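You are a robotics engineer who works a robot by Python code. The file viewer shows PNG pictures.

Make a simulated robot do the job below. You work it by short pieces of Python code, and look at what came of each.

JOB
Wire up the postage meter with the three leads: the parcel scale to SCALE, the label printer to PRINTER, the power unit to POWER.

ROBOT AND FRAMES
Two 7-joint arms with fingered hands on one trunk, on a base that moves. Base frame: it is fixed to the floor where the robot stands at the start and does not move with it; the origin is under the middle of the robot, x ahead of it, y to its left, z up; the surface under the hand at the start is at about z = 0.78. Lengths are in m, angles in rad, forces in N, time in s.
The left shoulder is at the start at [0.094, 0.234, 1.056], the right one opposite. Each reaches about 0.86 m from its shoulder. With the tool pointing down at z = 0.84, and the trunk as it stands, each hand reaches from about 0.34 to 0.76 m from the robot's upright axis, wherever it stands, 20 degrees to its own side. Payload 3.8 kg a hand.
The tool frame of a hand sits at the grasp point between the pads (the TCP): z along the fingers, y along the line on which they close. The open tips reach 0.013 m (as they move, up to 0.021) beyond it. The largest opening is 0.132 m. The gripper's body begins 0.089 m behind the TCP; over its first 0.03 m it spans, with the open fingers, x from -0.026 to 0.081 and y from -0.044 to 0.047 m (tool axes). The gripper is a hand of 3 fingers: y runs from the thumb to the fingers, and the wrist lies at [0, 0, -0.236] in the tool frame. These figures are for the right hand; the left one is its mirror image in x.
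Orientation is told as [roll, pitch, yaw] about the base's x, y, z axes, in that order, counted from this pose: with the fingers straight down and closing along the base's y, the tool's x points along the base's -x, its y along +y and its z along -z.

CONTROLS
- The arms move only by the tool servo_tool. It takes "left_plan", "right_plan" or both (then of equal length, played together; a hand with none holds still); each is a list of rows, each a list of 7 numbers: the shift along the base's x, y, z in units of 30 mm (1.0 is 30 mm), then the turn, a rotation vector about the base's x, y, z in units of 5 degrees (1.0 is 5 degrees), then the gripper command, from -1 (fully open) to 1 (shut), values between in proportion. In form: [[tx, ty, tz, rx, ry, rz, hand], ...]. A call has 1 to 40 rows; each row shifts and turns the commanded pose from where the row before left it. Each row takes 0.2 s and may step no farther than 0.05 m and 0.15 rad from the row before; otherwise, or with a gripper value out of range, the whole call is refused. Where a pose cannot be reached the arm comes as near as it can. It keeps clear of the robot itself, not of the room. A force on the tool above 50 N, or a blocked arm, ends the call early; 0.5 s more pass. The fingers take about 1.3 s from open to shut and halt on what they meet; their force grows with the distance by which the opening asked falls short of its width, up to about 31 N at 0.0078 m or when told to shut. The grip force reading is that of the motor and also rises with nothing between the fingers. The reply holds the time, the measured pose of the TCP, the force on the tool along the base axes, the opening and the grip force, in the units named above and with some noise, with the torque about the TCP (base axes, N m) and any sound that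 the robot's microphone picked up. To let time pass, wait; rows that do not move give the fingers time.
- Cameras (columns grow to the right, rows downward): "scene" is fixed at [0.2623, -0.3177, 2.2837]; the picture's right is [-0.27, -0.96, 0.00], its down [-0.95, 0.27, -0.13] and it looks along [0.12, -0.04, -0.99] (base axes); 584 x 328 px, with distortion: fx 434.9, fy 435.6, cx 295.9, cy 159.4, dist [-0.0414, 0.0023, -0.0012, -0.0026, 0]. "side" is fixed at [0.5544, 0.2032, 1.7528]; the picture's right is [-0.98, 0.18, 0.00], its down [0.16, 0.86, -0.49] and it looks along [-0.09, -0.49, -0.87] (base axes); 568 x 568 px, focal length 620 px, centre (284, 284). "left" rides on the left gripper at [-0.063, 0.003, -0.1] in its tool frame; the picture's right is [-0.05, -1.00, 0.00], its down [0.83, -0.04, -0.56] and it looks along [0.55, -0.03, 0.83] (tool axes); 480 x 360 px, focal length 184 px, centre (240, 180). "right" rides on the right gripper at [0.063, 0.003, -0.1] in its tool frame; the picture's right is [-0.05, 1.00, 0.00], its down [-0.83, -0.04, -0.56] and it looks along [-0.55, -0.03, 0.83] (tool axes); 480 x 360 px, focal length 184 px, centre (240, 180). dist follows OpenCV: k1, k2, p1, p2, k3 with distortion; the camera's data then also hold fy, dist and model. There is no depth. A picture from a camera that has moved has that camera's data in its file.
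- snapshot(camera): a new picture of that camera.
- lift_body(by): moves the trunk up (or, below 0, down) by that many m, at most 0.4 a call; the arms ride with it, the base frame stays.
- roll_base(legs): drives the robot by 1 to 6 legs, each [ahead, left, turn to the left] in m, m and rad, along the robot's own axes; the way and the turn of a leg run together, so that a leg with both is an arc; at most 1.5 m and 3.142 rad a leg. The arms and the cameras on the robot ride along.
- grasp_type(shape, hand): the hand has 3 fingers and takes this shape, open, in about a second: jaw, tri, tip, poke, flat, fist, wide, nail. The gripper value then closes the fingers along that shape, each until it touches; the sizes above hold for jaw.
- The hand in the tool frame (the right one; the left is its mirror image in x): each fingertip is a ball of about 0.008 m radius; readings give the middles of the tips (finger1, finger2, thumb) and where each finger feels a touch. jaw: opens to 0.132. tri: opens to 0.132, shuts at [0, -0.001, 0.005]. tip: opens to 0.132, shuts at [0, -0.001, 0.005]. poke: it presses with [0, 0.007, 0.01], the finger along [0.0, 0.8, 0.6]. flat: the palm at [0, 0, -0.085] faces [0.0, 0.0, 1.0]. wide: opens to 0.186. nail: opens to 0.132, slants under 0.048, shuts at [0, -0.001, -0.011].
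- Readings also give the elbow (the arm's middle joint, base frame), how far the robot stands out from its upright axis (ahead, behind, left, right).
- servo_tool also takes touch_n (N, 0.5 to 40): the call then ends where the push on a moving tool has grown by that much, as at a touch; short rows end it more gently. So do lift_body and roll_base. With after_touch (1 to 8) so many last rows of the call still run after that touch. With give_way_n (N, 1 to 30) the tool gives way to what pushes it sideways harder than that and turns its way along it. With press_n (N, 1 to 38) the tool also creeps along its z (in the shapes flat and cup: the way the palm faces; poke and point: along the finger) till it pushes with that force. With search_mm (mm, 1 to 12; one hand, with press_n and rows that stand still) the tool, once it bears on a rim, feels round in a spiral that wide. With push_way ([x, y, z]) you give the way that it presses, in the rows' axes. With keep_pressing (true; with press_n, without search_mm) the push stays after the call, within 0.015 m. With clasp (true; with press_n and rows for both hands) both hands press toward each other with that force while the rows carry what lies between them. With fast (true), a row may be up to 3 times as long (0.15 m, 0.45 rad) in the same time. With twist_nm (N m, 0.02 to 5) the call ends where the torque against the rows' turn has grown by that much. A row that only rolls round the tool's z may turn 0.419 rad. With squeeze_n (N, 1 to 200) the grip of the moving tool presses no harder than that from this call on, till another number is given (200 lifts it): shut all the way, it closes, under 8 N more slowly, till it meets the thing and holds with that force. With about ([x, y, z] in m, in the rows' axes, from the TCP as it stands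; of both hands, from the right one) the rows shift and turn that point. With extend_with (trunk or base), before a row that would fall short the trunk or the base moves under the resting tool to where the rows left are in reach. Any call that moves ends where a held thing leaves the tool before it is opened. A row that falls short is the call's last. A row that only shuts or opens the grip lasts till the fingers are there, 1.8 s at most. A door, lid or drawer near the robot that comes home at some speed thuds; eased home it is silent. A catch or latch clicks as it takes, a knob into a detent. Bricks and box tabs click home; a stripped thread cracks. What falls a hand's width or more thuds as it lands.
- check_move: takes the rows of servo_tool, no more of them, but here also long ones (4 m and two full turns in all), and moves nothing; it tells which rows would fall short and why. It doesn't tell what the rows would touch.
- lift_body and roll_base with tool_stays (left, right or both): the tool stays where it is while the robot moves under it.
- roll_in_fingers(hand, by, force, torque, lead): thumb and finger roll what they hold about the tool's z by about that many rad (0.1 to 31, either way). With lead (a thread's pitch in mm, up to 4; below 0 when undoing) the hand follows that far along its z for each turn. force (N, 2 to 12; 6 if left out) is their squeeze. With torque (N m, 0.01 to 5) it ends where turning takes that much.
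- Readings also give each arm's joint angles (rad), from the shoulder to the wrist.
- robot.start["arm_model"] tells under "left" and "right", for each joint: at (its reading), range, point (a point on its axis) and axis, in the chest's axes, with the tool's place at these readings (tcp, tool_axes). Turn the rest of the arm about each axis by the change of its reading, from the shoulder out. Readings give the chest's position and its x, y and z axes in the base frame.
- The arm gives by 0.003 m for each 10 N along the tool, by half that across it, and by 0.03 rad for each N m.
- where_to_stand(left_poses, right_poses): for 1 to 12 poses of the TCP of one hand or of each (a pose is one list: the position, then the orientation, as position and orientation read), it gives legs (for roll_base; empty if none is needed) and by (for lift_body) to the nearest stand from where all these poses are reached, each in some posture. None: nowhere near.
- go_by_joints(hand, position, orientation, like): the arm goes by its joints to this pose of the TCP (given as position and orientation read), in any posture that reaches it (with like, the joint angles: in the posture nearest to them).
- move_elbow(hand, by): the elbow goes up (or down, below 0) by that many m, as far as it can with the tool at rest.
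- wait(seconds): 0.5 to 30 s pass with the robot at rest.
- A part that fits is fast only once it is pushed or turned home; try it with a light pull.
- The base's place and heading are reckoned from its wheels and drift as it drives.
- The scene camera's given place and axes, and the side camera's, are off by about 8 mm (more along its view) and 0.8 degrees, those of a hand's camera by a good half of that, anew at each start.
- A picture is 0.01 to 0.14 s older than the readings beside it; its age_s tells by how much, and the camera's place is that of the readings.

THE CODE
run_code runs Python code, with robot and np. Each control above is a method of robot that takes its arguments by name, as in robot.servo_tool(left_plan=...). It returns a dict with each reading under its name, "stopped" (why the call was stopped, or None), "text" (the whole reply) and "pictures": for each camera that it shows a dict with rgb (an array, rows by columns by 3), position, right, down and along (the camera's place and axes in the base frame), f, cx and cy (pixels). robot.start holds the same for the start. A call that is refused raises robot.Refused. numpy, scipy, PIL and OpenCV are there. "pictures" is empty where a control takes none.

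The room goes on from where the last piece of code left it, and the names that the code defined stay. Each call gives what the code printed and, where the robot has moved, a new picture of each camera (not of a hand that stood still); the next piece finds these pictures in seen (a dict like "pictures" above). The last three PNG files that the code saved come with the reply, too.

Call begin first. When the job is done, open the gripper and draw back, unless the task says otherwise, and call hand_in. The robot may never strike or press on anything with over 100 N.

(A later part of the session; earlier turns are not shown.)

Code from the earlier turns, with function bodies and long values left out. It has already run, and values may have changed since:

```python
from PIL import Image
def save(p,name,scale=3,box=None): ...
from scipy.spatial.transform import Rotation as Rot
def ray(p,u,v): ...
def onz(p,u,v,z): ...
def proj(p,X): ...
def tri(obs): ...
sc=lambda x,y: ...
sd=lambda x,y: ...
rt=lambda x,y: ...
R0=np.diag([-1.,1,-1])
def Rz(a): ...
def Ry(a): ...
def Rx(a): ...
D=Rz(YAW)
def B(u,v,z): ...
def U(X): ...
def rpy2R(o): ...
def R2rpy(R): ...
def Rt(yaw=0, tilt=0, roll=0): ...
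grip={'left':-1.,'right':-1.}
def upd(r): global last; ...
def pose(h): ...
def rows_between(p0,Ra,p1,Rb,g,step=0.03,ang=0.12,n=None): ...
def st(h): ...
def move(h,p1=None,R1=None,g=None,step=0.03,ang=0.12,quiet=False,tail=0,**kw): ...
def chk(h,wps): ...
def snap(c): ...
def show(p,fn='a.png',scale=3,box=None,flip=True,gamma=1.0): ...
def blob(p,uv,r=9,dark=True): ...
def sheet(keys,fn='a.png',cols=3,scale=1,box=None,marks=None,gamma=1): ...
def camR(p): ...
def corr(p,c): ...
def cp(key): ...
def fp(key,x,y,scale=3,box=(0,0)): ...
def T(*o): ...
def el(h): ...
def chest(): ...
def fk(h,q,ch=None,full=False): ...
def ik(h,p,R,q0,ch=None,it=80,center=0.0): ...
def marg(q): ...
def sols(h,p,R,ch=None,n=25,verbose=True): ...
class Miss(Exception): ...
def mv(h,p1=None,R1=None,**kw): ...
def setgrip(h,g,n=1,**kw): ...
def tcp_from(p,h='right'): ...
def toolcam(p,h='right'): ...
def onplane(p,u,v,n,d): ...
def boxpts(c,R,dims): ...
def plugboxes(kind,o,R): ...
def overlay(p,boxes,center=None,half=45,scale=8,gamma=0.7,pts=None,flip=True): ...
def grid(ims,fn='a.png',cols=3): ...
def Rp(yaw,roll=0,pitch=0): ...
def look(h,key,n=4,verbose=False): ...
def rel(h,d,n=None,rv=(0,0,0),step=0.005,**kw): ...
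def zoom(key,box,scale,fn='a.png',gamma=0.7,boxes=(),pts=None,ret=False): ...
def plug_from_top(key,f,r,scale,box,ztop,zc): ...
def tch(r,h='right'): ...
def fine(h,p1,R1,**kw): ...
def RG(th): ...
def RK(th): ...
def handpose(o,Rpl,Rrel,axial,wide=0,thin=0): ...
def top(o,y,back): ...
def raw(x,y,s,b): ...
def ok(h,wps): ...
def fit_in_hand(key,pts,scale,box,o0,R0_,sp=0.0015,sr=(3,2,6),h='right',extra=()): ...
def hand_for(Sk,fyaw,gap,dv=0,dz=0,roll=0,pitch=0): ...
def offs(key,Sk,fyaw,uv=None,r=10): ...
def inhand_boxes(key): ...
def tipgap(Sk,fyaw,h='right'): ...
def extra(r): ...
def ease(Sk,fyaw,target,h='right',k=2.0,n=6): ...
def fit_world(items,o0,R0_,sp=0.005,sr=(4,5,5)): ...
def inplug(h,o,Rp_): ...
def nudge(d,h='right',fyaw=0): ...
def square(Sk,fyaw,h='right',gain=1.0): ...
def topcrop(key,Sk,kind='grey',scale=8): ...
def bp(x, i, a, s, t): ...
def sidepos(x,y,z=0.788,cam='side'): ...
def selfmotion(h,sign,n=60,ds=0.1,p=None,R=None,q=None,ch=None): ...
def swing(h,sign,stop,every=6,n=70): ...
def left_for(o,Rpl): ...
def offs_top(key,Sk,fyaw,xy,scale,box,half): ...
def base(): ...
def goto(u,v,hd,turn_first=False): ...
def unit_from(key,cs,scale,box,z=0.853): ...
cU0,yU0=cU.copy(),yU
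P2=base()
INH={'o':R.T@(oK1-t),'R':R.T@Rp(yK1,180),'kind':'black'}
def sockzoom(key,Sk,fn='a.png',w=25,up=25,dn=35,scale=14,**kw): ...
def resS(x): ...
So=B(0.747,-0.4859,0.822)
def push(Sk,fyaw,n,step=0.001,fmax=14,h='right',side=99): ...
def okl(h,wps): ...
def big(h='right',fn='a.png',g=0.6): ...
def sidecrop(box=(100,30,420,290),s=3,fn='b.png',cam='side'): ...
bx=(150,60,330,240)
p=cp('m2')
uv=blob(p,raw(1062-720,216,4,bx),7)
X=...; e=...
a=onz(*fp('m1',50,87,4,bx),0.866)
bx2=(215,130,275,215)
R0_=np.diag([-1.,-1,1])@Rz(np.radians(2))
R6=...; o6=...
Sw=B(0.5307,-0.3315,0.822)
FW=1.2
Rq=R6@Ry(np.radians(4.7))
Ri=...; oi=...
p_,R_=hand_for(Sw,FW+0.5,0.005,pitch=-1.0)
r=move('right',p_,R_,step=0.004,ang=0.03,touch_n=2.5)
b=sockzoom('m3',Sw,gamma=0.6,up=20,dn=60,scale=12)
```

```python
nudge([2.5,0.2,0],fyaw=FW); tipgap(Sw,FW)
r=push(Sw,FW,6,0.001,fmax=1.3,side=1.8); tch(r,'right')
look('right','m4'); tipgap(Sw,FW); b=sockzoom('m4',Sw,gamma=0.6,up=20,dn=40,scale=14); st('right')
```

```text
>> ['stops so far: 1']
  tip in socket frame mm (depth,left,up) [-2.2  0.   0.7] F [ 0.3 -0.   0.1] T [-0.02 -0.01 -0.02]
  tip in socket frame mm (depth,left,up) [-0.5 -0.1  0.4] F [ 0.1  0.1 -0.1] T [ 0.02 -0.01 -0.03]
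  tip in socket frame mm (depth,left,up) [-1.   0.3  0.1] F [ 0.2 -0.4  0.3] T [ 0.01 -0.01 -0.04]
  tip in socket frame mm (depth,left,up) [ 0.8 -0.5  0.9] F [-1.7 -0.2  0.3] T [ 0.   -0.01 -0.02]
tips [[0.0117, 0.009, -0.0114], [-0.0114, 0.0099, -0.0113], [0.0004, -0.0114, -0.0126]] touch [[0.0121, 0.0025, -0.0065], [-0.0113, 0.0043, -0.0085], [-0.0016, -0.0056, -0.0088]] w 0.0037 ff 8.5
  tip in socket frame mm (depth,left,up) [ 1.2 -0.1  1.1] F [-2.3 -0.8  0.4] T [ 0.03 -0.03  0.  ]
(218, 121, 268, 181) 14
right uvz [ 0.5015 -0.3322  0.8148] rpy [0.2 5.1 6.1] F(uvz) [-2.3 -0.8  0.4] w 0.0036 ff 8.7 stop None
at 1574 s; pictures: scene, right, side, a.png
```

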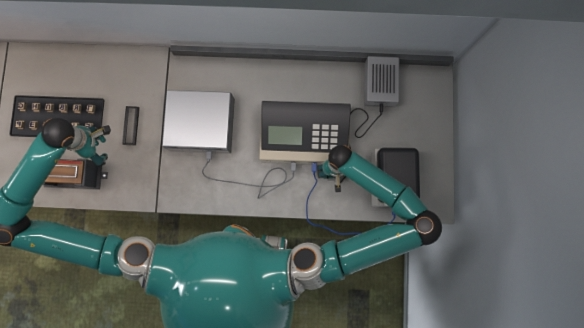

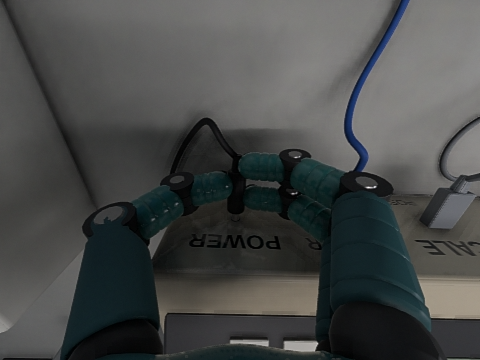

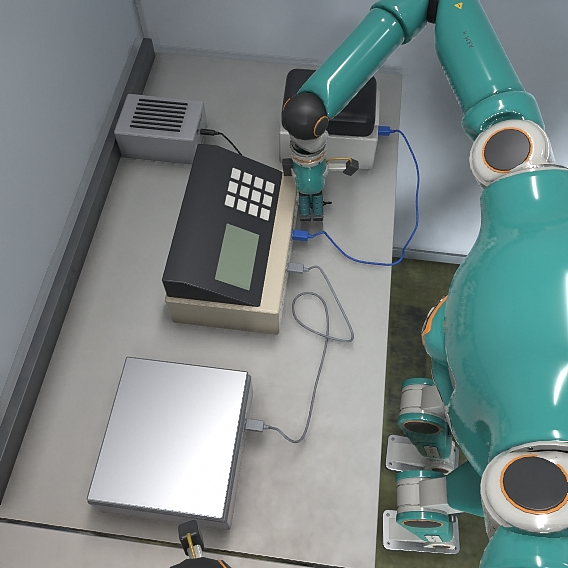

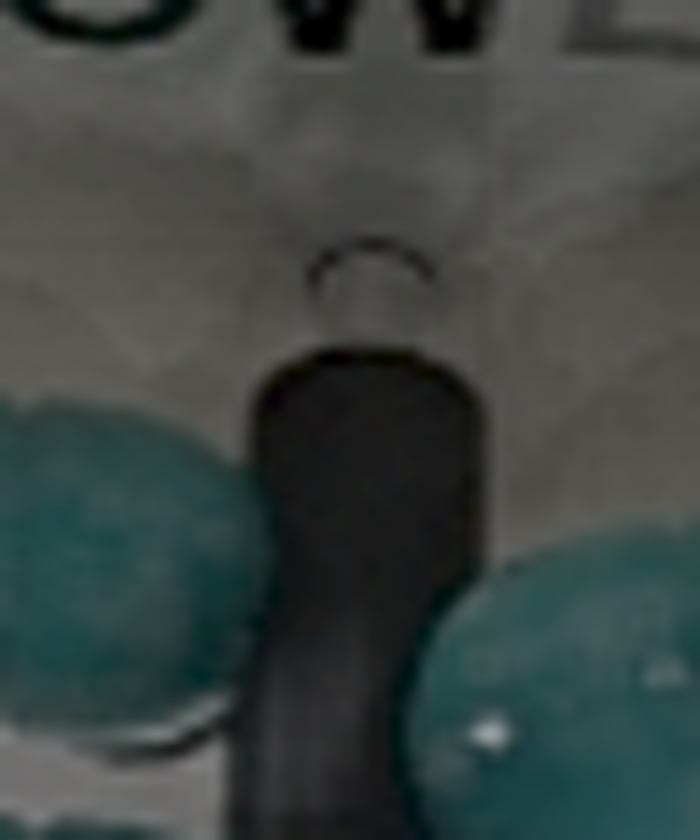

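```python
nudge([0.5,-0.7,0.2],fyaw=FW); tipgap(Sw,FW)
r=push(Sw,FW,5,0.001,fmax=5.5,side=2.2); tch(r,'right')
look('right','m5',n=3); tipgap(Sw,FW); b=sockzoom('m5',Sw,gamma=0.6,up=20,dn=55,scale=12); st('right')
```

```text
>> ['stops so far: 1']
  tip in socket frame mm (depth,left,up) [ 1.3 -0.7  1. ] F [-2.2 -0.3  0. ] T [ 0.   -0.07 -0.01]
  tip in socket frame mm (depth,left,up) [ 2.5 -0.5  0.3] F [-2.9 -0.8 -0. ] T [-0.07 -0.03 -0.01]
  tip in socket frame mm (depth,left,up) [ 3.  -0.5  0.2] F [-3.9 -1.   0.4] T [ 0.06 -0.05  0.  ]
  tip in socket frame mm (depth,left,up) [ 1.9 -0.6  1. ] F [-4.4 -0.7  0.4] T [ 0.   -0.04 -0.04]
  tip in socket frame mm (depth,left,up) [ 3.  -1.5  1.1] F [-4.7 -0.2  0.3] T [-0.02 -0.05 -0.06]
  tip in socket frame mm (depth,left,up) [ 2.9 -1.4  1.1] F [-5.1 -0.2  0.7] T [ 0.02 -0.07  0.  ]
tips [[0.0117, 0.009, -0.0114], [-0.0127, 0.01, -0.0097], [0.0004, -0.0114, -0.0126]] touch [[0.011, 0.0031, -0.0058], [-0.0109, 0.0042, -0.0098], [-0.0021, -0.0059, -0.008]] w 0.0036 ff 8.9
  tip in socket frame mm (depth,left,up) [ 3.  -0.9  1.6] F [-5.3 -0.  -0.2] T [ 0.05 -0.03  0.02]
(217, 124, 267, 199) 12
right uvz [ 0.5033 -0.333   0.8153] rpy [0.1 5.1 6.2] F(uvz) [-5.3 -0.2 -0.2] w 0.0036 ff 9.4 stop None
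at 1581 s; pictures: scene, side, a.png
```

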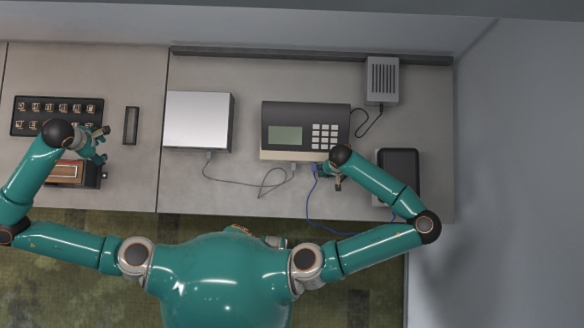

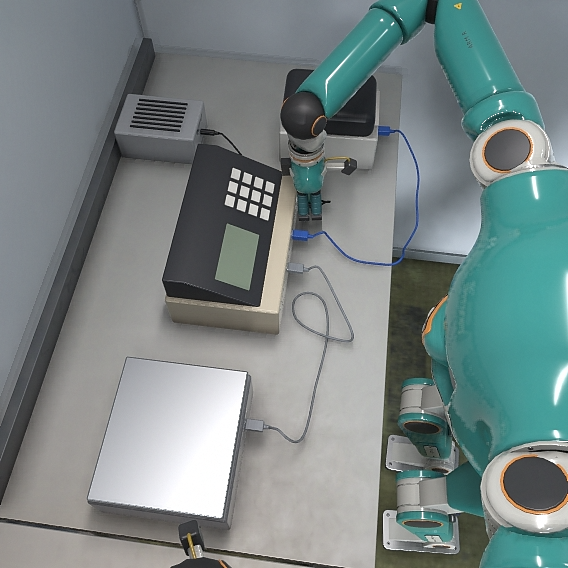

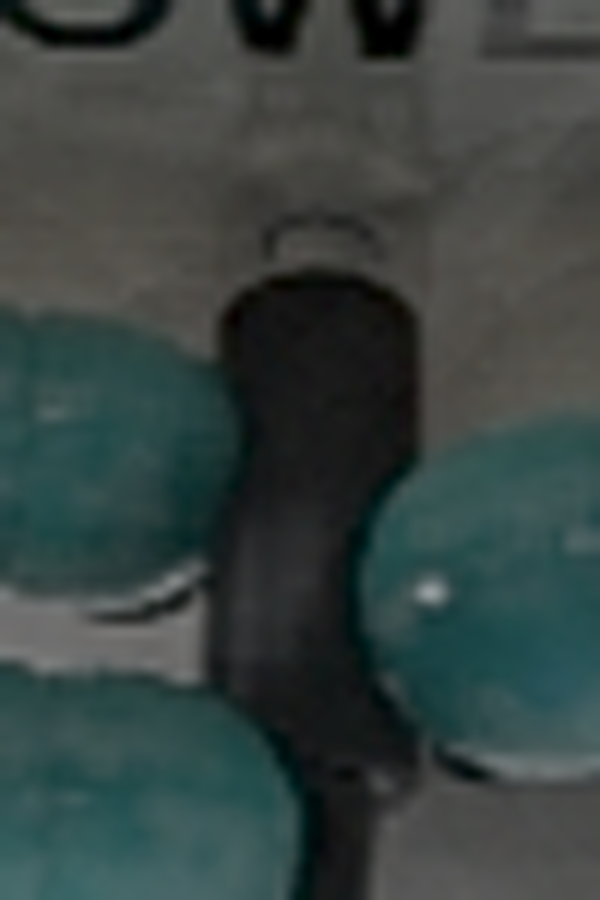

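```python
r=setgrip('right',1.0,2,squeeze_n=11)
r=push(Sw,FW,8,0.0012,fmax=11.5,side=3); tch(r,'right')
look('right','m6',n=3); tipgap(Sw,FW); b=sockzoom('m6',Sw,gamma=0.6,up=20,dn=60,w=45,scale=10); st('right')
```

```text
tip in socket frame mm (depth,left,up) [ 3.7 -0.7  0.8] F [-6.8 -0.3  0.2] T [-0.01 -0.07 -0.04]
  tip in socket frame mm (depth,left,up) [ 5.4 -0.3 -0.7] F [-8.  -0.1  0. ] T [ 0.01 -0.05 -0.03]
  tip in socket frame mm (depth,left,up) [ 5.7 -0.2 -0.9] F [-8.9 -0.3  0.4] T [-0.03 -0.07 -0.02]
  tip in socket frame mm (depth,left,up) [6.4 0.5 0.5] F [-10.6  -0.6   0.1] T [-0.02 -0.09 -0.03]
  tip in socket frame mm (depth,left,up) [ 8.9 -0.8  0.4] F [-8.3  0.5  0.9] T [ 0.02 -0.09 -0.04]
  >> ['heard: snap', 'stops so far: 1']
tips [[0.0121, 0.0093, -0.0115], [-0.0123, 0.0096, -0.01], [0.0004, -0.0114, -0.0126]] touch [[0.011, 0.003, -0.0065], [-0.0109, 0.0032, -0.0089], [-0.0011, -0.0057, -0.0075]] w 0.0033 ff 11.0
  tip in socket frame mm (depth,left,up) [ 8.6 -0.4  0.1] F [-8.2 -0.3  0.6] T [ 0.01 -0.04 -0.04]
(198, 129, 288, 209) 10
right uvz [ 0.5089 -0.3323  0.8138] rpy [0.1 5.2 6. ] F(uvz) [-8.2 -0.5  0.6] w 0.0034 ff 11.3 stop None
at 1588 s; pictures: scene, right, side, a.png
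```

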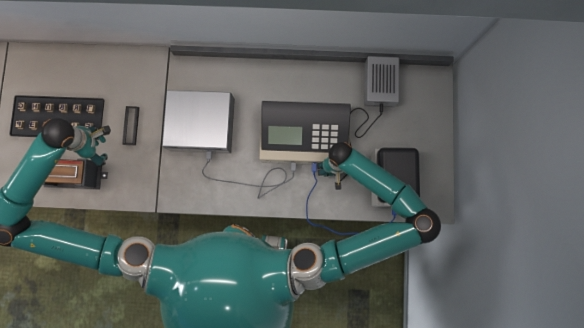

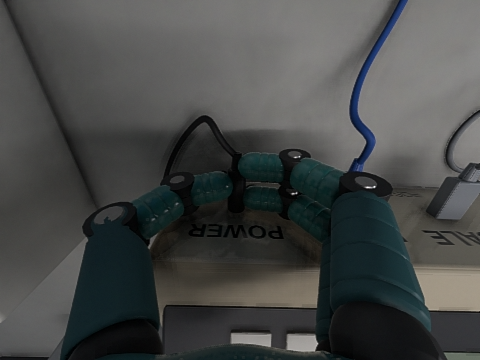

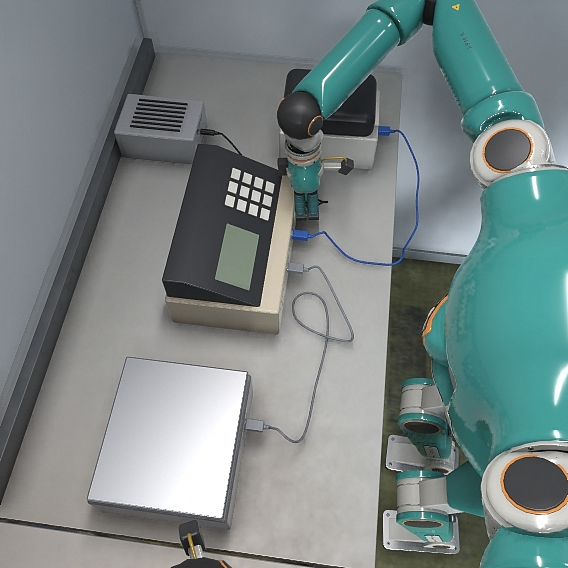

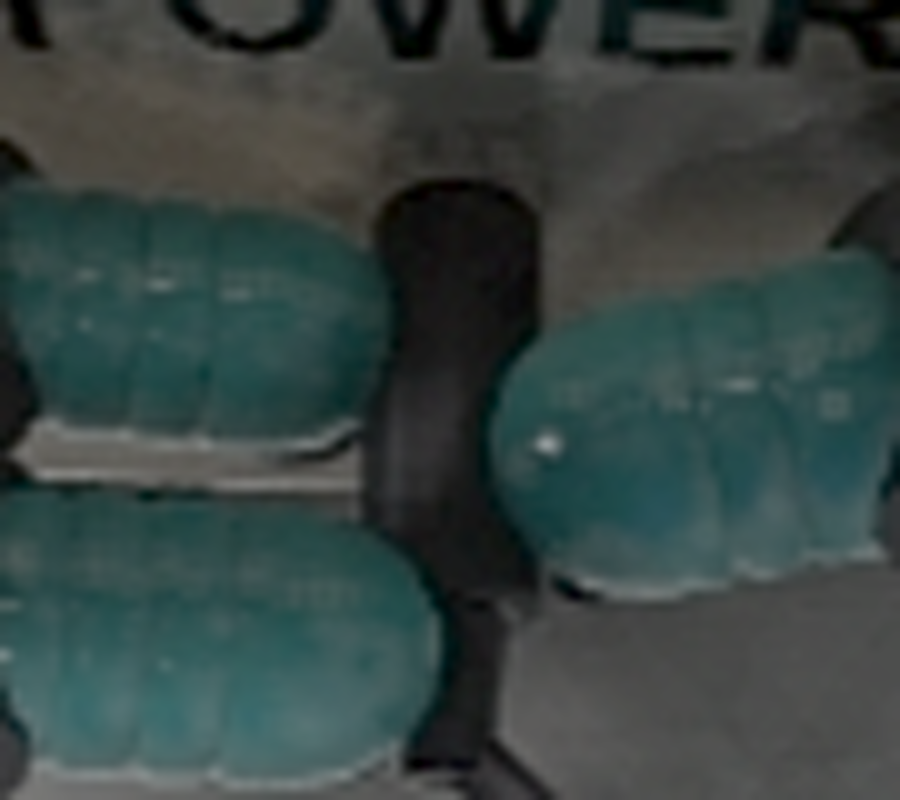

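```python
r=push(Sw,FW,2,0.001,fmax=10,side=3); tch(r,'right')
look('right','m7',n=3); tipgap(Sw,FW)
ease(Sw,FW,0.0)
ease(Sw,FW,2.5,n=3)
look('right','m8',n=3); tipgap(Sw,FW)
ease(Sw,FW,0.0)
bx=(215,115,275,215)
Image.fromarray(np.hstack([zoom(k,bx,8,gamma=0.5,ret=True) for k in ['m6','m7','m8']])).save('a.png')
```

```text
tip in socket frame mm (depth,left,up) [9.7 0.3 1.2] F [-8.1 -0.5  1.4] T [ 0.03 -0.1  -0.1 ]
  tip in socket frame mm (depth,left,up) [9.8 0.5 1.2] F [-9.3 -1.   1.3] T [ 0.02 -0.11 -0.05]
tips [[0.0123, 0.009, -0.0104], [-0.0123, 0.0096, -0.01], [0.0004, -0.0114, -0.0126]] touch [[0.0121, 0.0033, -0.0062], [-0.0106, 0.0042, -0.0092], [-0.0022, -0.0062, -0.0083]] w 0.0034 ff 10.9
  tip in socket frame mm (depth,left,up) [10.1  0.9  1.1] F [-9.8 -1.6  1.3] T [ 0.04 -0.1  -0.02]
  tip in socket frame mm (depth,left,up) [9.5 0.4 1.5] F [-4.  -0.3  0.5] T [ 0.02 -0.04 -0.04]
  >> ['stops so far: 1']
  tip in socket frame mm (depth,left,up) [9.2 0.3 1.7] F [0.6 0.  0.1] T [0.   0.05 0.  ]
  >> ['stops so far: 1']
  tip in socket frame mm (depth,left,up) [ 7.5 -0.6  1.4] F [ 2.4 -1.6  1.5] T [-0.02  0.02 -0.05]
  >> ['stops so far: 1']
  tip in socket frame mm (depth,left,up) [8.  0.  1.1] F [ 2.  -1.7  1.7] T [ 0.01 -0.01 -0.07]
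  tip in socket frame mm (depth,left,up) [ 7.5 -0.7  1.6] F [ 0.5 -1.1  0.6] T [0.01 0.   0.  ]
  >> ['stops so far: 1']
at 1597 s; pictures: scene, side, a.png
```

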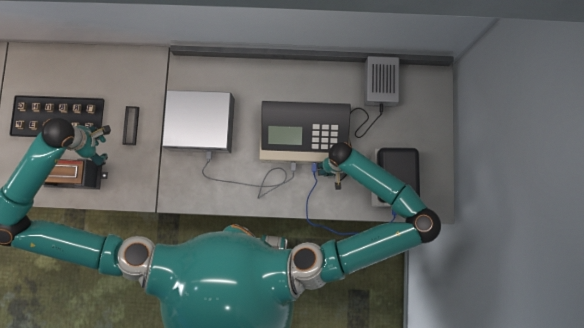

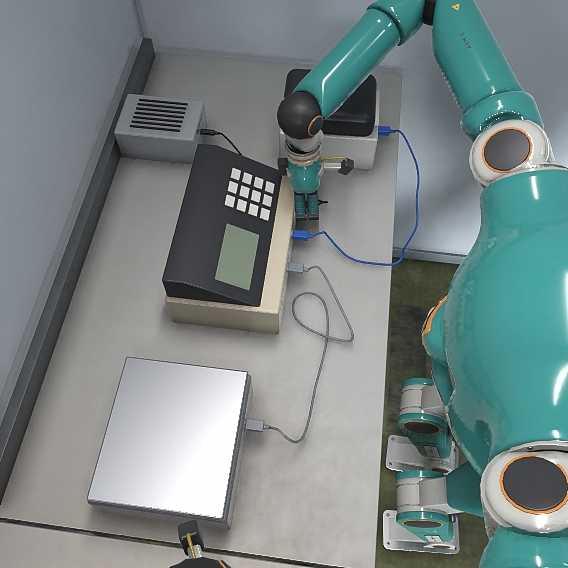

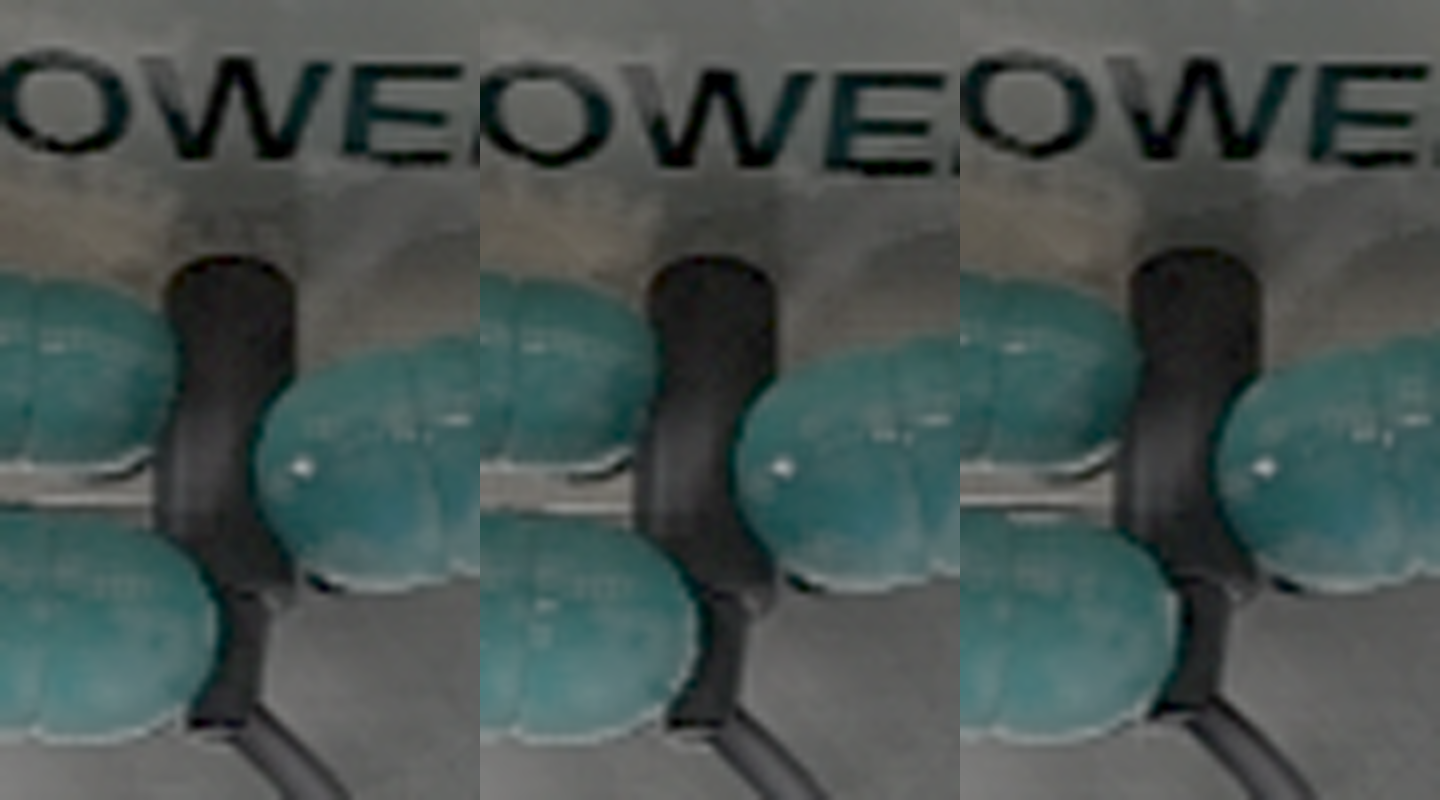

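```python
r=setgrip('right',0.70,6,squeeze_n=5); st('right'); tch(r,'right')
r=rel('right',(-0.006,0,0.001),step=0.002,touch_n=2.5); st('right')
r=rel('right',(-0.004,0,0.03),step=0.004,touch_n=2.5); st('right'); extra(r)
look('right','m9',n=3); sockzoom('m9',Sw,'a.png',gamma=0.6,up=35,dn=75,w=70,scale=8)
r=rel('right',(0,0,0.06),step=0.01,touch_n=3); st('right'); extra(r)
sidecrop()
```

```text
right uvz [ 0.5077 -0.3325  0.8151] rpy [0.2 5.  6.1] F(uvz) [ 0.1 -0.1 -0.2] w 0.0193 ff 0.1 stop None
tips [[0.0127, 0.0173, -0.0111], [-0.0118, 0.0178, -0.0109], [0.0009, -0.0192, -0.0112]] touch None w 0.0193 ff 0.1
right uvz [ 0.5028 -0.3317  0.8144] rpy [0.2 5.  6.1] F(uvz) [-0.6 -0.3 -0.9] w 0.0193 ff 0.0 stop None
right uvz [ 0.4991 -0.331   0.8456] rpy [0.3 5.2 6.3] F(uvz) [-0.8  0.1 -0.6] w 0.0193 ff 0.0 stop None
  >> ['stops so far: 1']
(174, 128, 314, 238) 8
right uvz [ 0.4991 -0.3303  0.9064] rpy [0.2 5.1 6.3] F(uvz) [ 0.2 -1.2 -0.3] w 0.0193 ff 0.0 stop None
  >> ['stops so far: 1']
at 1607 s; pictures: scene, right, side, a.png, b.png
```

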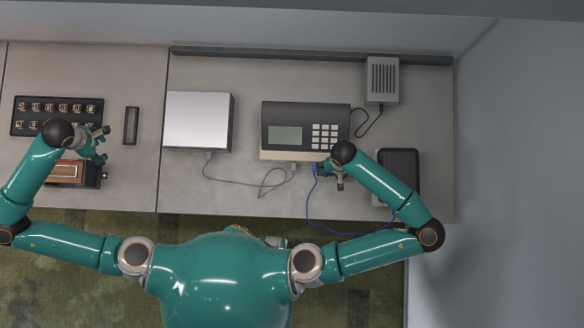

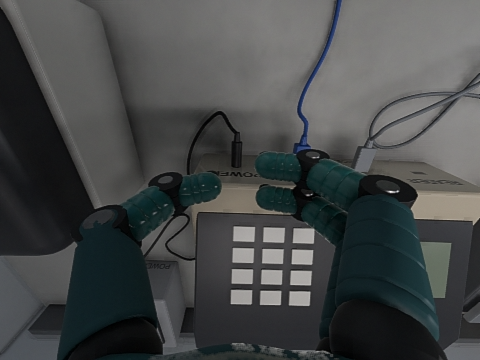

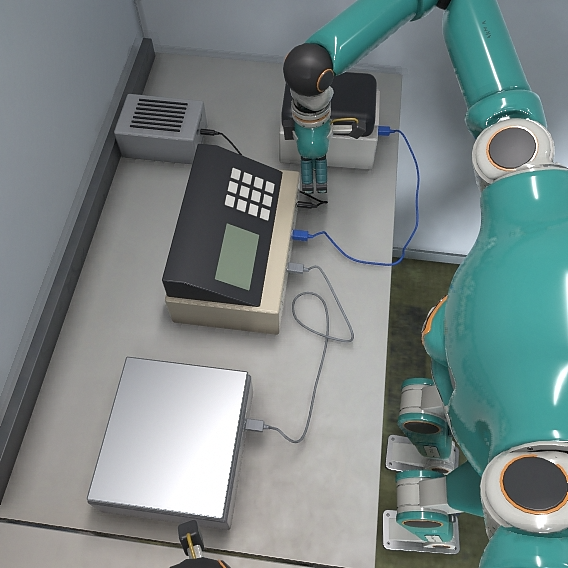

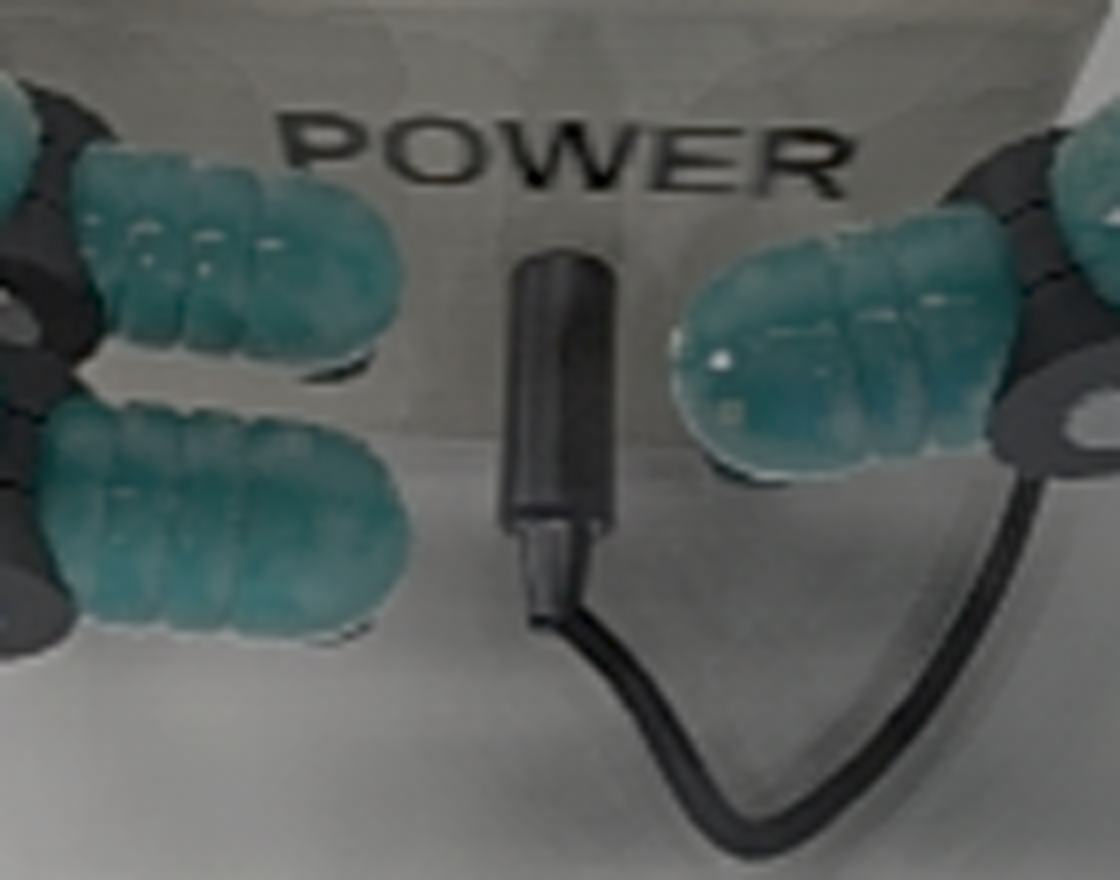

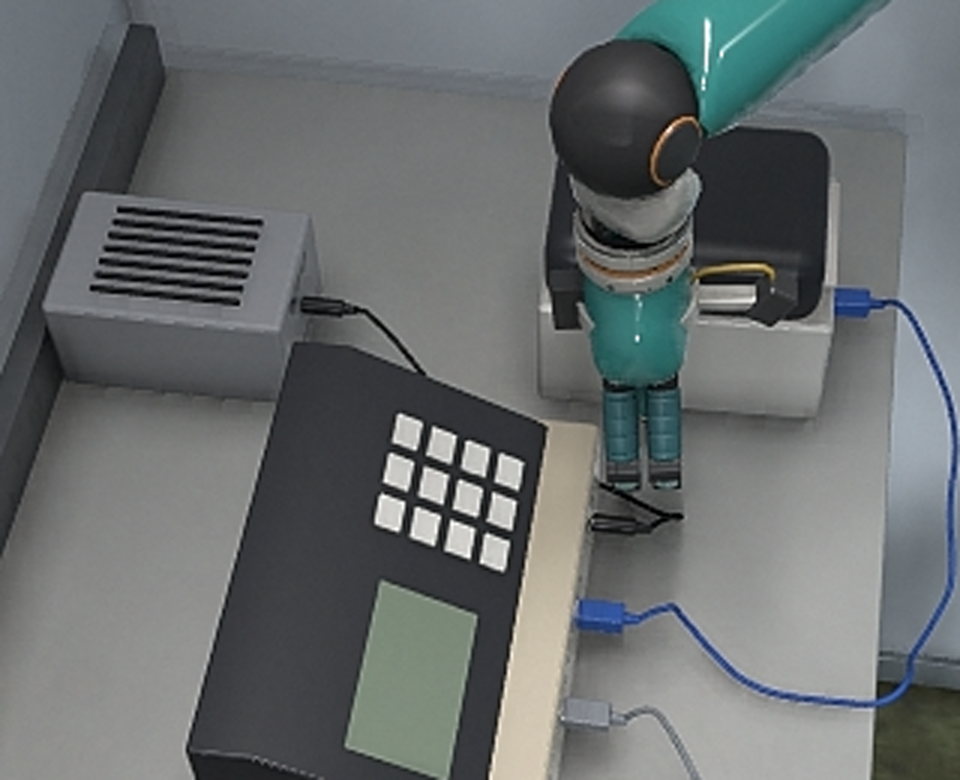

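```python
r=move('right',B(0.50,-0.33,0.95),Rt(2),step=0.01,touch_n=4)
r=move('right',B(0.588,-0.315,0.945),Rt(2),step=0.008,touch_n=3); el('right')
look('right','v1',n=5)
p=cp('v1'); print(U(p['position']))
c=np.array([480,360])-proj(p,Sw)[0]; print(c)
x0,y0=int(c[0])-150,int(c[1])-25
zoom('v1',(x0,y0,x0+190,min(y0+85,360)),8,'a.png',gamma=0.6)
```

```text
right uvz [ 0.5007 -0.3298  0.9495] rpy [0.  0.4 2. ] F(uvz) [-0.1 -0.   0.5] w 0.0193 ff 0.1 stop None
right uvz [ 0.5877 -0.3171  0.9435] rpy [ 0.2 -0.1  2. ] F(uvz) [-0.4 -0.   0.1] w 0.0193 ff 0.0 stop None
right elbow [ 0.3755 -0.5242  1.1461] [1.805, 1.581, -1.073, 1.988, 1.819, -1.66, -0.728]
[ 0.5237 -0.3152  1.0446]
[256.9676 294.2706]
at 1616 s; pictures: scene, right, side, a.png
```

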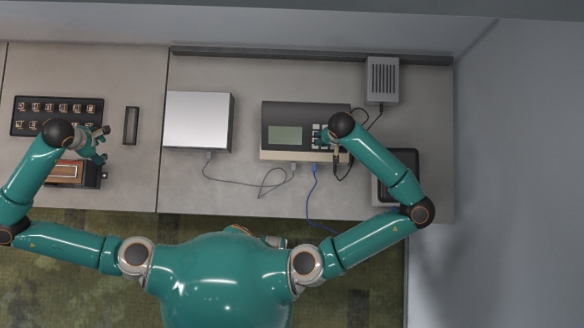

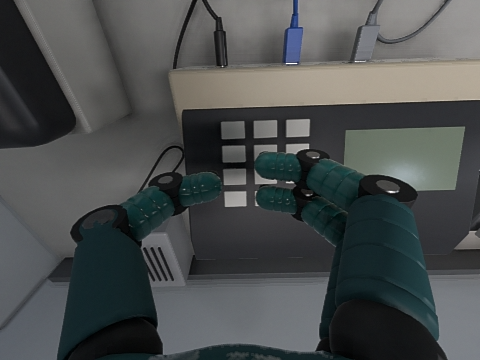

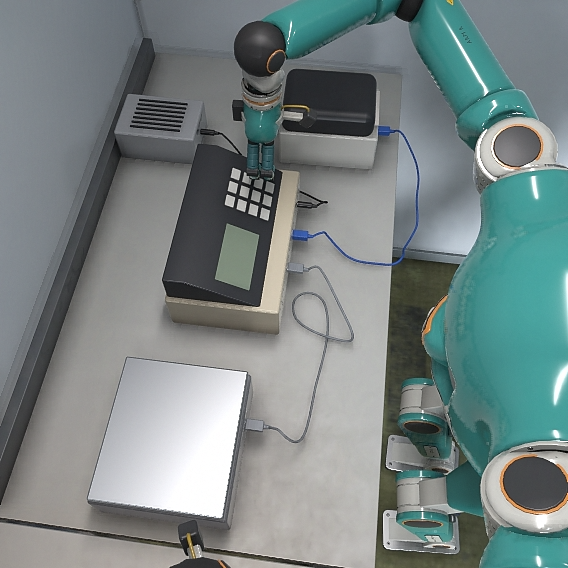

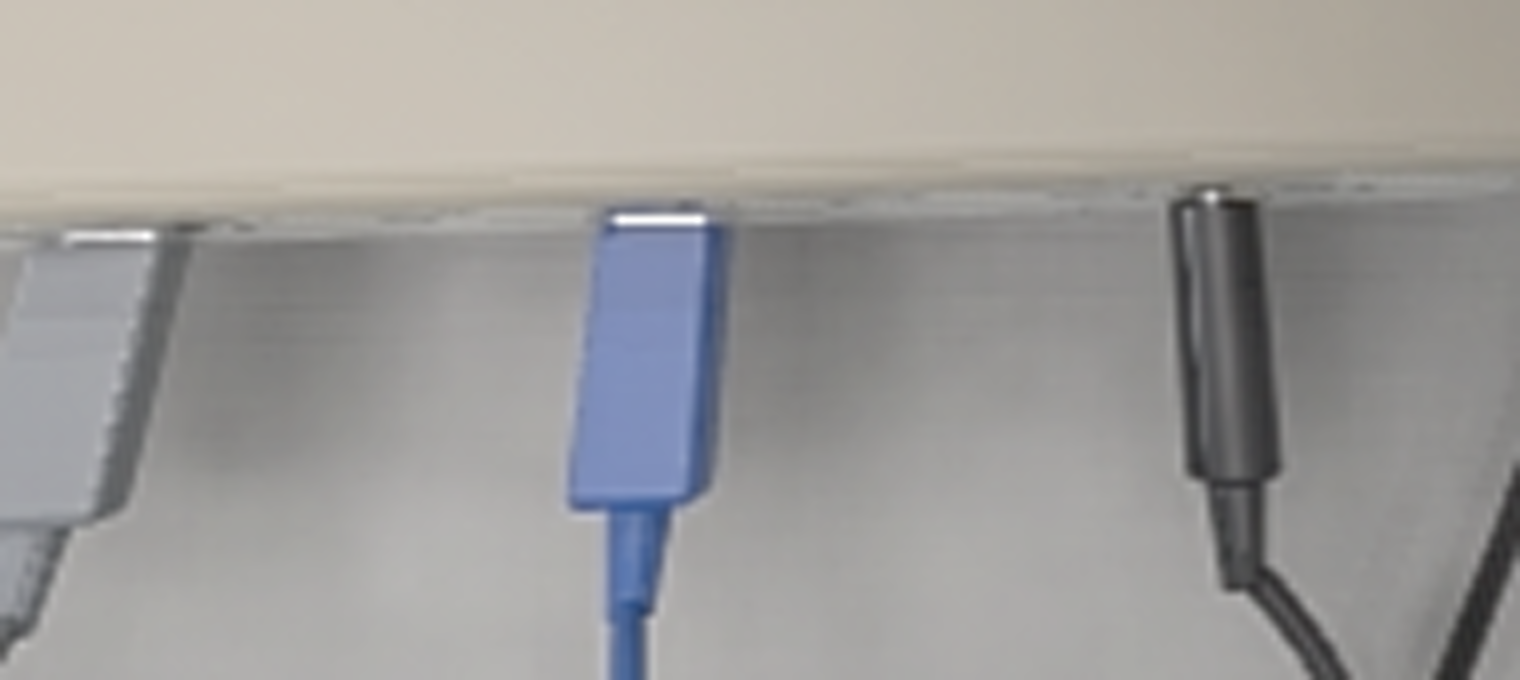

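```python
print(cU0,yU0,P2, U(cU0) if np.size(cU0)==3 else '')
mv('right',B(0.59,-0.32,1.0),Rt(2))
mv('right',B(0.70,-0.42,1.0),Rt(2)); el('right')
r=upd(robot.grasp_type(shape='jaw',hand='right')); grip['right']=-1
st('left'); el('left')
```

```text
[ 0.718 -0.557  0.853] 12.329895196393416 (np.float64(0.12588610142642292), np.float64(-0.09683867753979485), np.float64(-4.631832907667519)) [ 0.855  -0.3079  0.853 ]
right uvz [ 0.5918 -0.3187  0.9996] rpy [ 0.1 -0.2  2. ] F(uvz) [-0.4 -0.  -0.8] w 0.0193 ff 0.0 stop None
right uvz [ 0.6979 -0.4209  1.0018] rpy [-0.1  0.3  2. ] F(uvz) [-0.3  0.2  0.7] w 0.0193 ff 0.0 stop None
right elbow [ 0.4232 -0.4916  1.1488] [1.894, 1.398, -1.058, 1.274, 1.667, -1.871, -1.248]
left uvz [0.5189 0.3675 1.0404] rpy [  0.3   0.2 -64.4] F(uvz) [-0.1 -0.3 -0.2] w 0.0295 ff 0.1 stop None
left elbow [0.2808 0.523  1.1778] [1.676, 1.857, -0.747, 1.979, -1.14, 1.861, -2.026]
at 1619 s; pictures: scene, right, side
```

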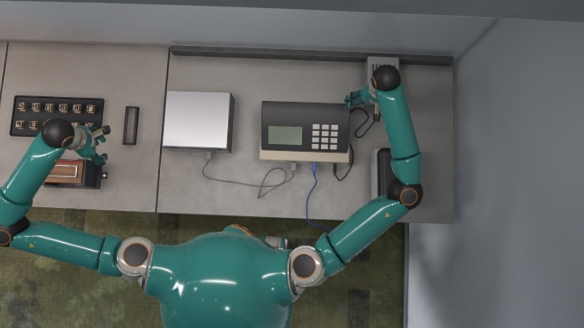

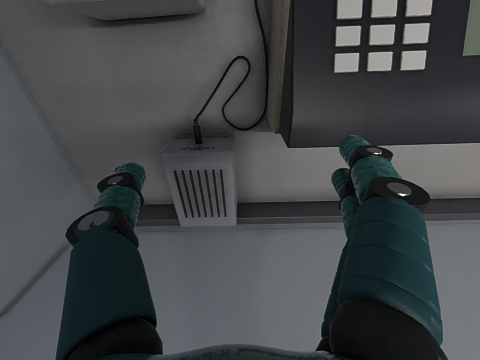

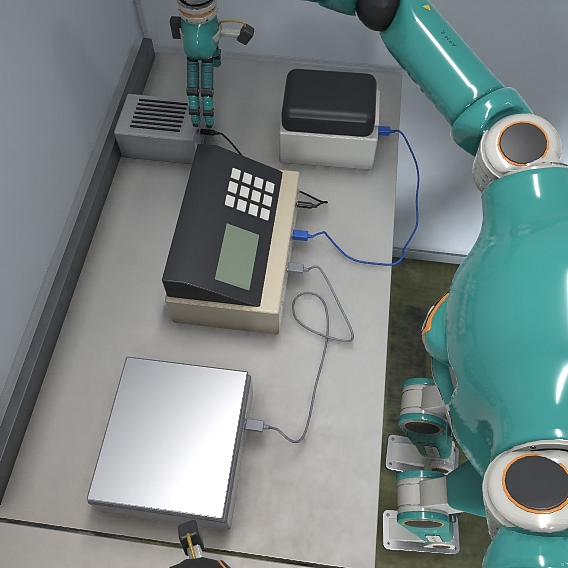

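```python
mv('right',B(0.70,-0.37,1.0),Rt(5))
r=goto(0.126,-0.097,-4.6)
print(ok('right',[(B(0.80,-0.487,0.95),Rt(1,10)),(B(0.826,-0.487,0.90),Rt(1,10)),(B(0.826,-0.487,0.832),Rt(1,10)),(B(0.742,-0.56,0.842),Rt(12,10))]))
```

```text
right uvz [ 0.6991 -0.3701  0.999 ] rpy [-0.3  0.2  5.2] F(uvz) [-0.9  0.6 -0.9] w 0.1319 ff 0.1 stop None
  >> ['stops so far: 1']
base [ 0.126 -0.093 -4.345] None [0.617, 0.28, 0.61, 0.531]
right uvz [ 0.6618 -0.4987  0.9988] rpy [0.1 0.1 0.1] F(uvz) [-0.3  0.1 -0.3] w 0.1319 ff 0.1 stop None
left uvz [0.5461 0.2537 1.0388] rpy [  0.2   0.3 -69.7] F(uvz) [0.  0.  0.5] w 0.0295 ff 0.0 stop None
right elbow [ 0.3861 -0.5838  1.1491] [1.915, 1.346, -1.052, 1.36, 1.684, -1.864, -1.161]
left elbow [0.3231 0.4238 1.1767] [1.662, 1.855, -0.721, 1.976, -1.138, 1.869, -2.023]
every row is in reach
at 1622 s; pictures: scene, right, left, side
```

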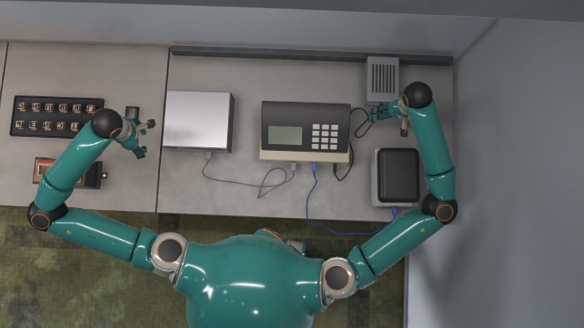

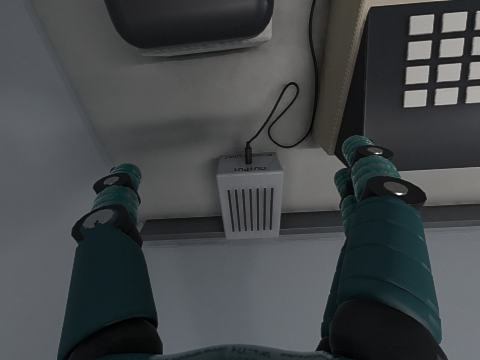

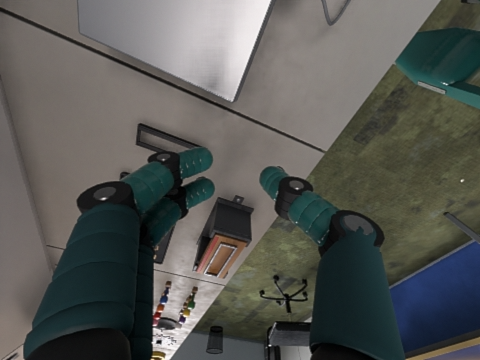

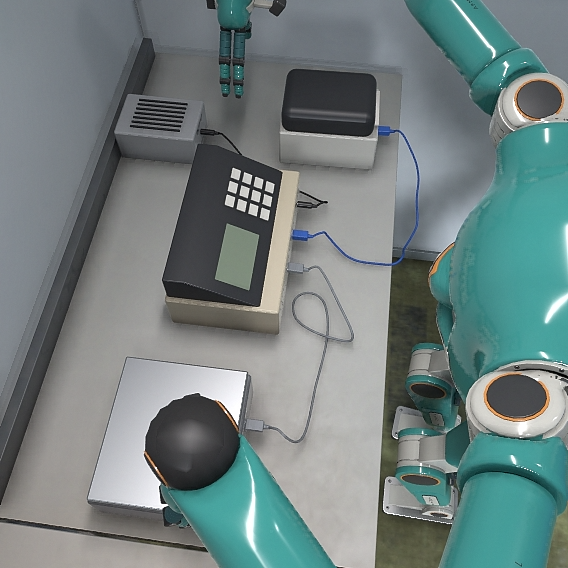

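```python
mv('right',B(0.76,-0.487,0.95),Rt(1,10)); el('right')
r=move('right',B(0.82,-0.487,0.905),Rt(1,10),step=0.01,touch_n=4); el('right')
look('right','u1',n=5); print(U(cp('u1')['position']))
zoom('u1',(150,100,330,340),5,'a.png',gamma=0.7)
sockzoom('u1',So,'b.png',gamma=0.6,up=20,dn=60,w=40,scale=10)
```

```text
right uvz [ 0.7585 -0.4883  0.949 ] rpy [  0.1 -10.2   0.9] F(uvz) [ 0.5 -0.3  0.2] w 0.1319 ff 0.1 stop None
right elbow [ 0.4289 -0.5509  1.119 ] [1.864, 1.159, -1.058, 1.122, 1.51, -1.618, -1.279]
right uvz [ 0.8213 -0.4845  0.908 ] rpy [  0.1 -10.2   0.9] F(uvz) [-0.2 -0.1  0. ] w 0.1319 ff 0.1 stop None
  OFF by 0.0041 0.004
right elbow [ 0.4819 -0.4762  1.1042] [1.916, 0.878, -1.089, 0.602, 1.433, -1.531, -1.524]
[ 0.7402 -0.4812  0.9954]
(209, 322, 289, 402) 10
at 1629 s; pictures: scene, right, side, a.png, b.png
```

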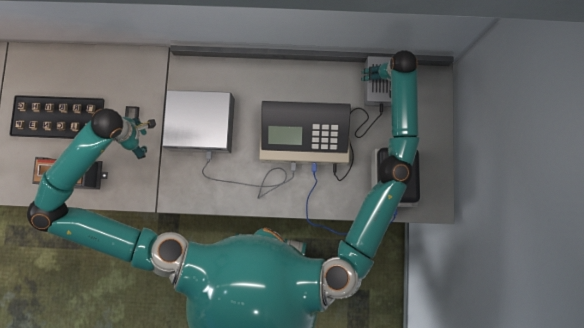

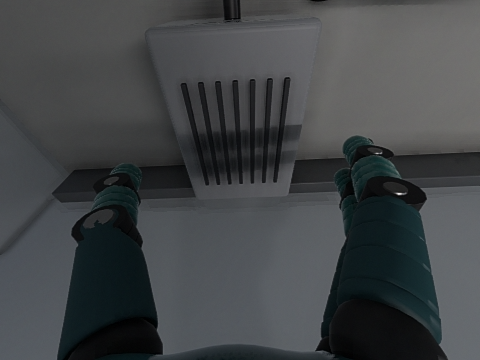

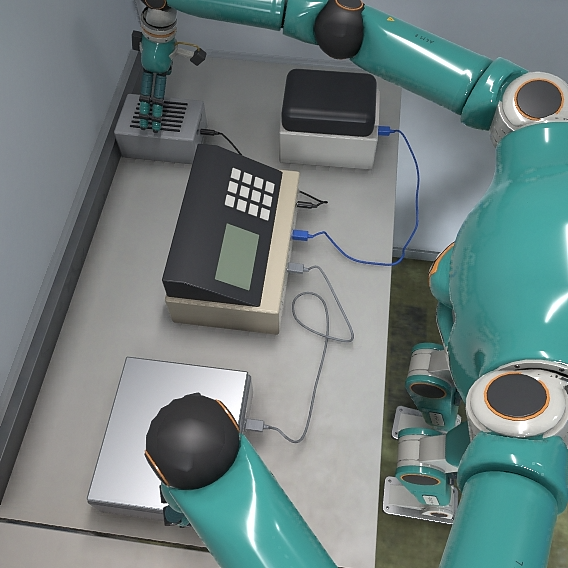

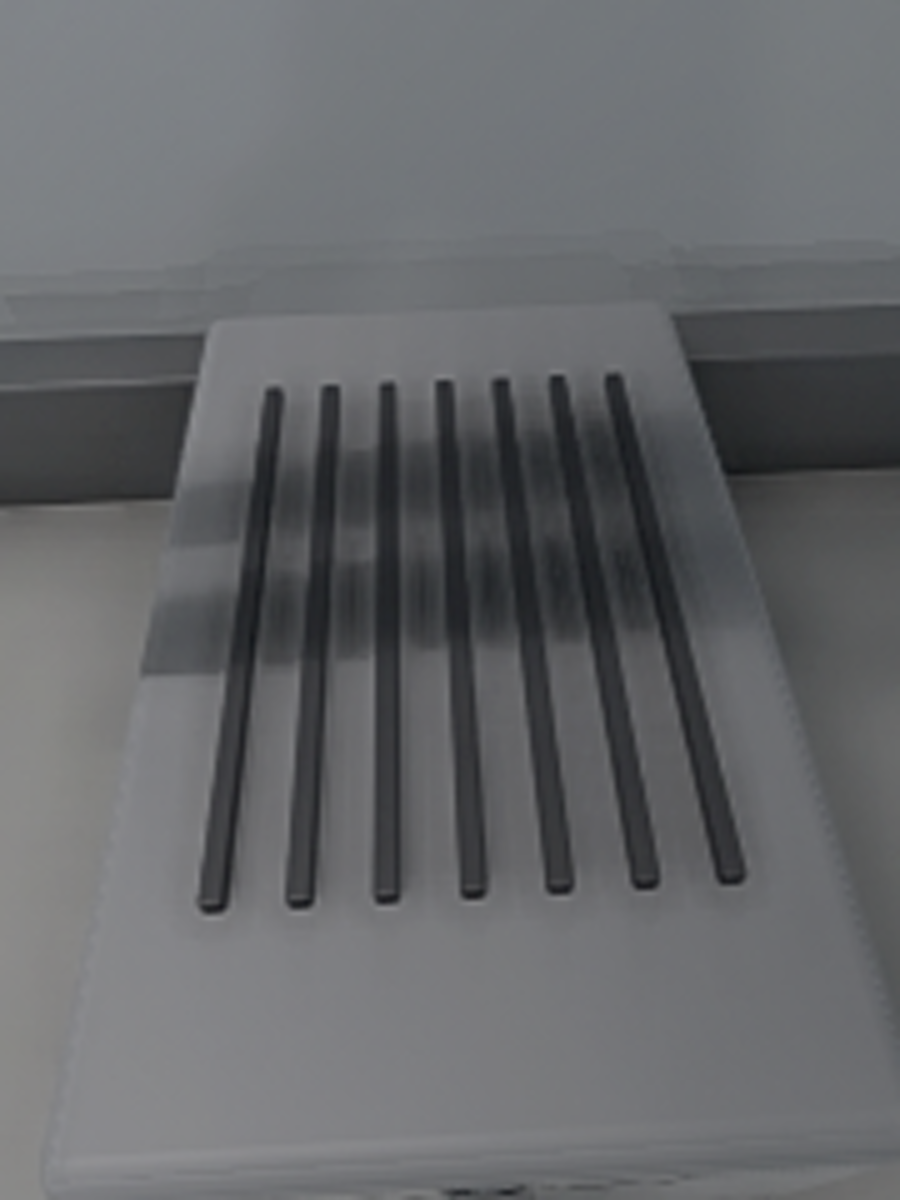

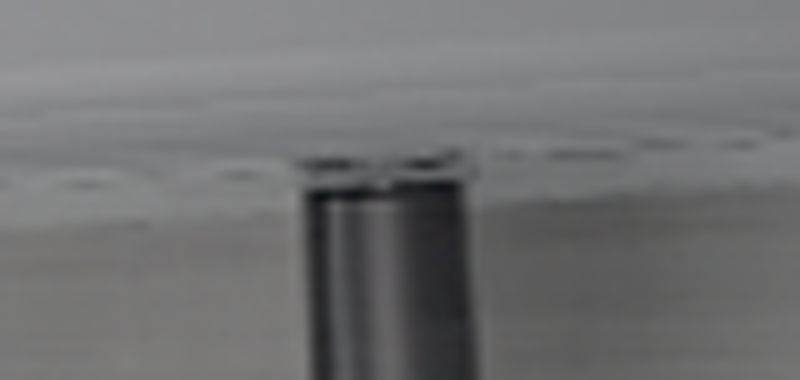

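```python
cU,yU=unit_from('u1',[(47,1170),(920,1125),(662,302),(213,322)],5,(150,100,330,340))
Ru=Rt(yU,12); tg=B(cU[0],cU[1],0.832)-Ru[:,2]*0.005*np.array([1,1,0]); print(U(tg))
p0,_=pose('right')
move('right',np.r_[tg[:2],0.89],Ru,step=0.006,touch_n=4)
r=move('right',tg,Ru,step=0.005,touch_n=4); el('right'); tch(r,'right')
look('right','u2',n=2); big(); sidecrop()
```

```text
[[ 0.7513 -0.4314  0.853 ]
 [ 0.7522 -0.5367  0.853 ]
 [ 0.9065 -0.5347  0.853 ]
 [ 0.9042 -0.4288  0.853 ]]
centre [ 0.8285 -0.4829  0.853 ] len 0.1536 wid 0.1057 yaw 0.8
[ 0.8275 -0.4829  0.832 ]
right uvz [ 0.8271 -0.4835  0.8911] rpy [ -0.4 -12.    1.2] F(uvz) [0.3 0.6 0.5] w 0.1319 ff 0.0 stop None
right uvz [ 0.8271 -0.4844  0.8306] rpy [  0.3 -11.7   0.9] F(uvz) [ 0.3  0.3 -0.5] w 0.1319 ff 0.0 stop None
right elbow [ 0.479  -0.4753  1.065 ] [1.796, 0.848, -1.122, 0.609, 1.454, -1.363, -1.52]
tips [[0.0115, 0.0736, 0.0058], [-0.0119, 0.0745, 0.0049], [0.0, -0.0745, 0.0041]] touch None w 0.1319 ff 0.0
at 1635 s; pictures: scene, right, side, a.png, b.png
```

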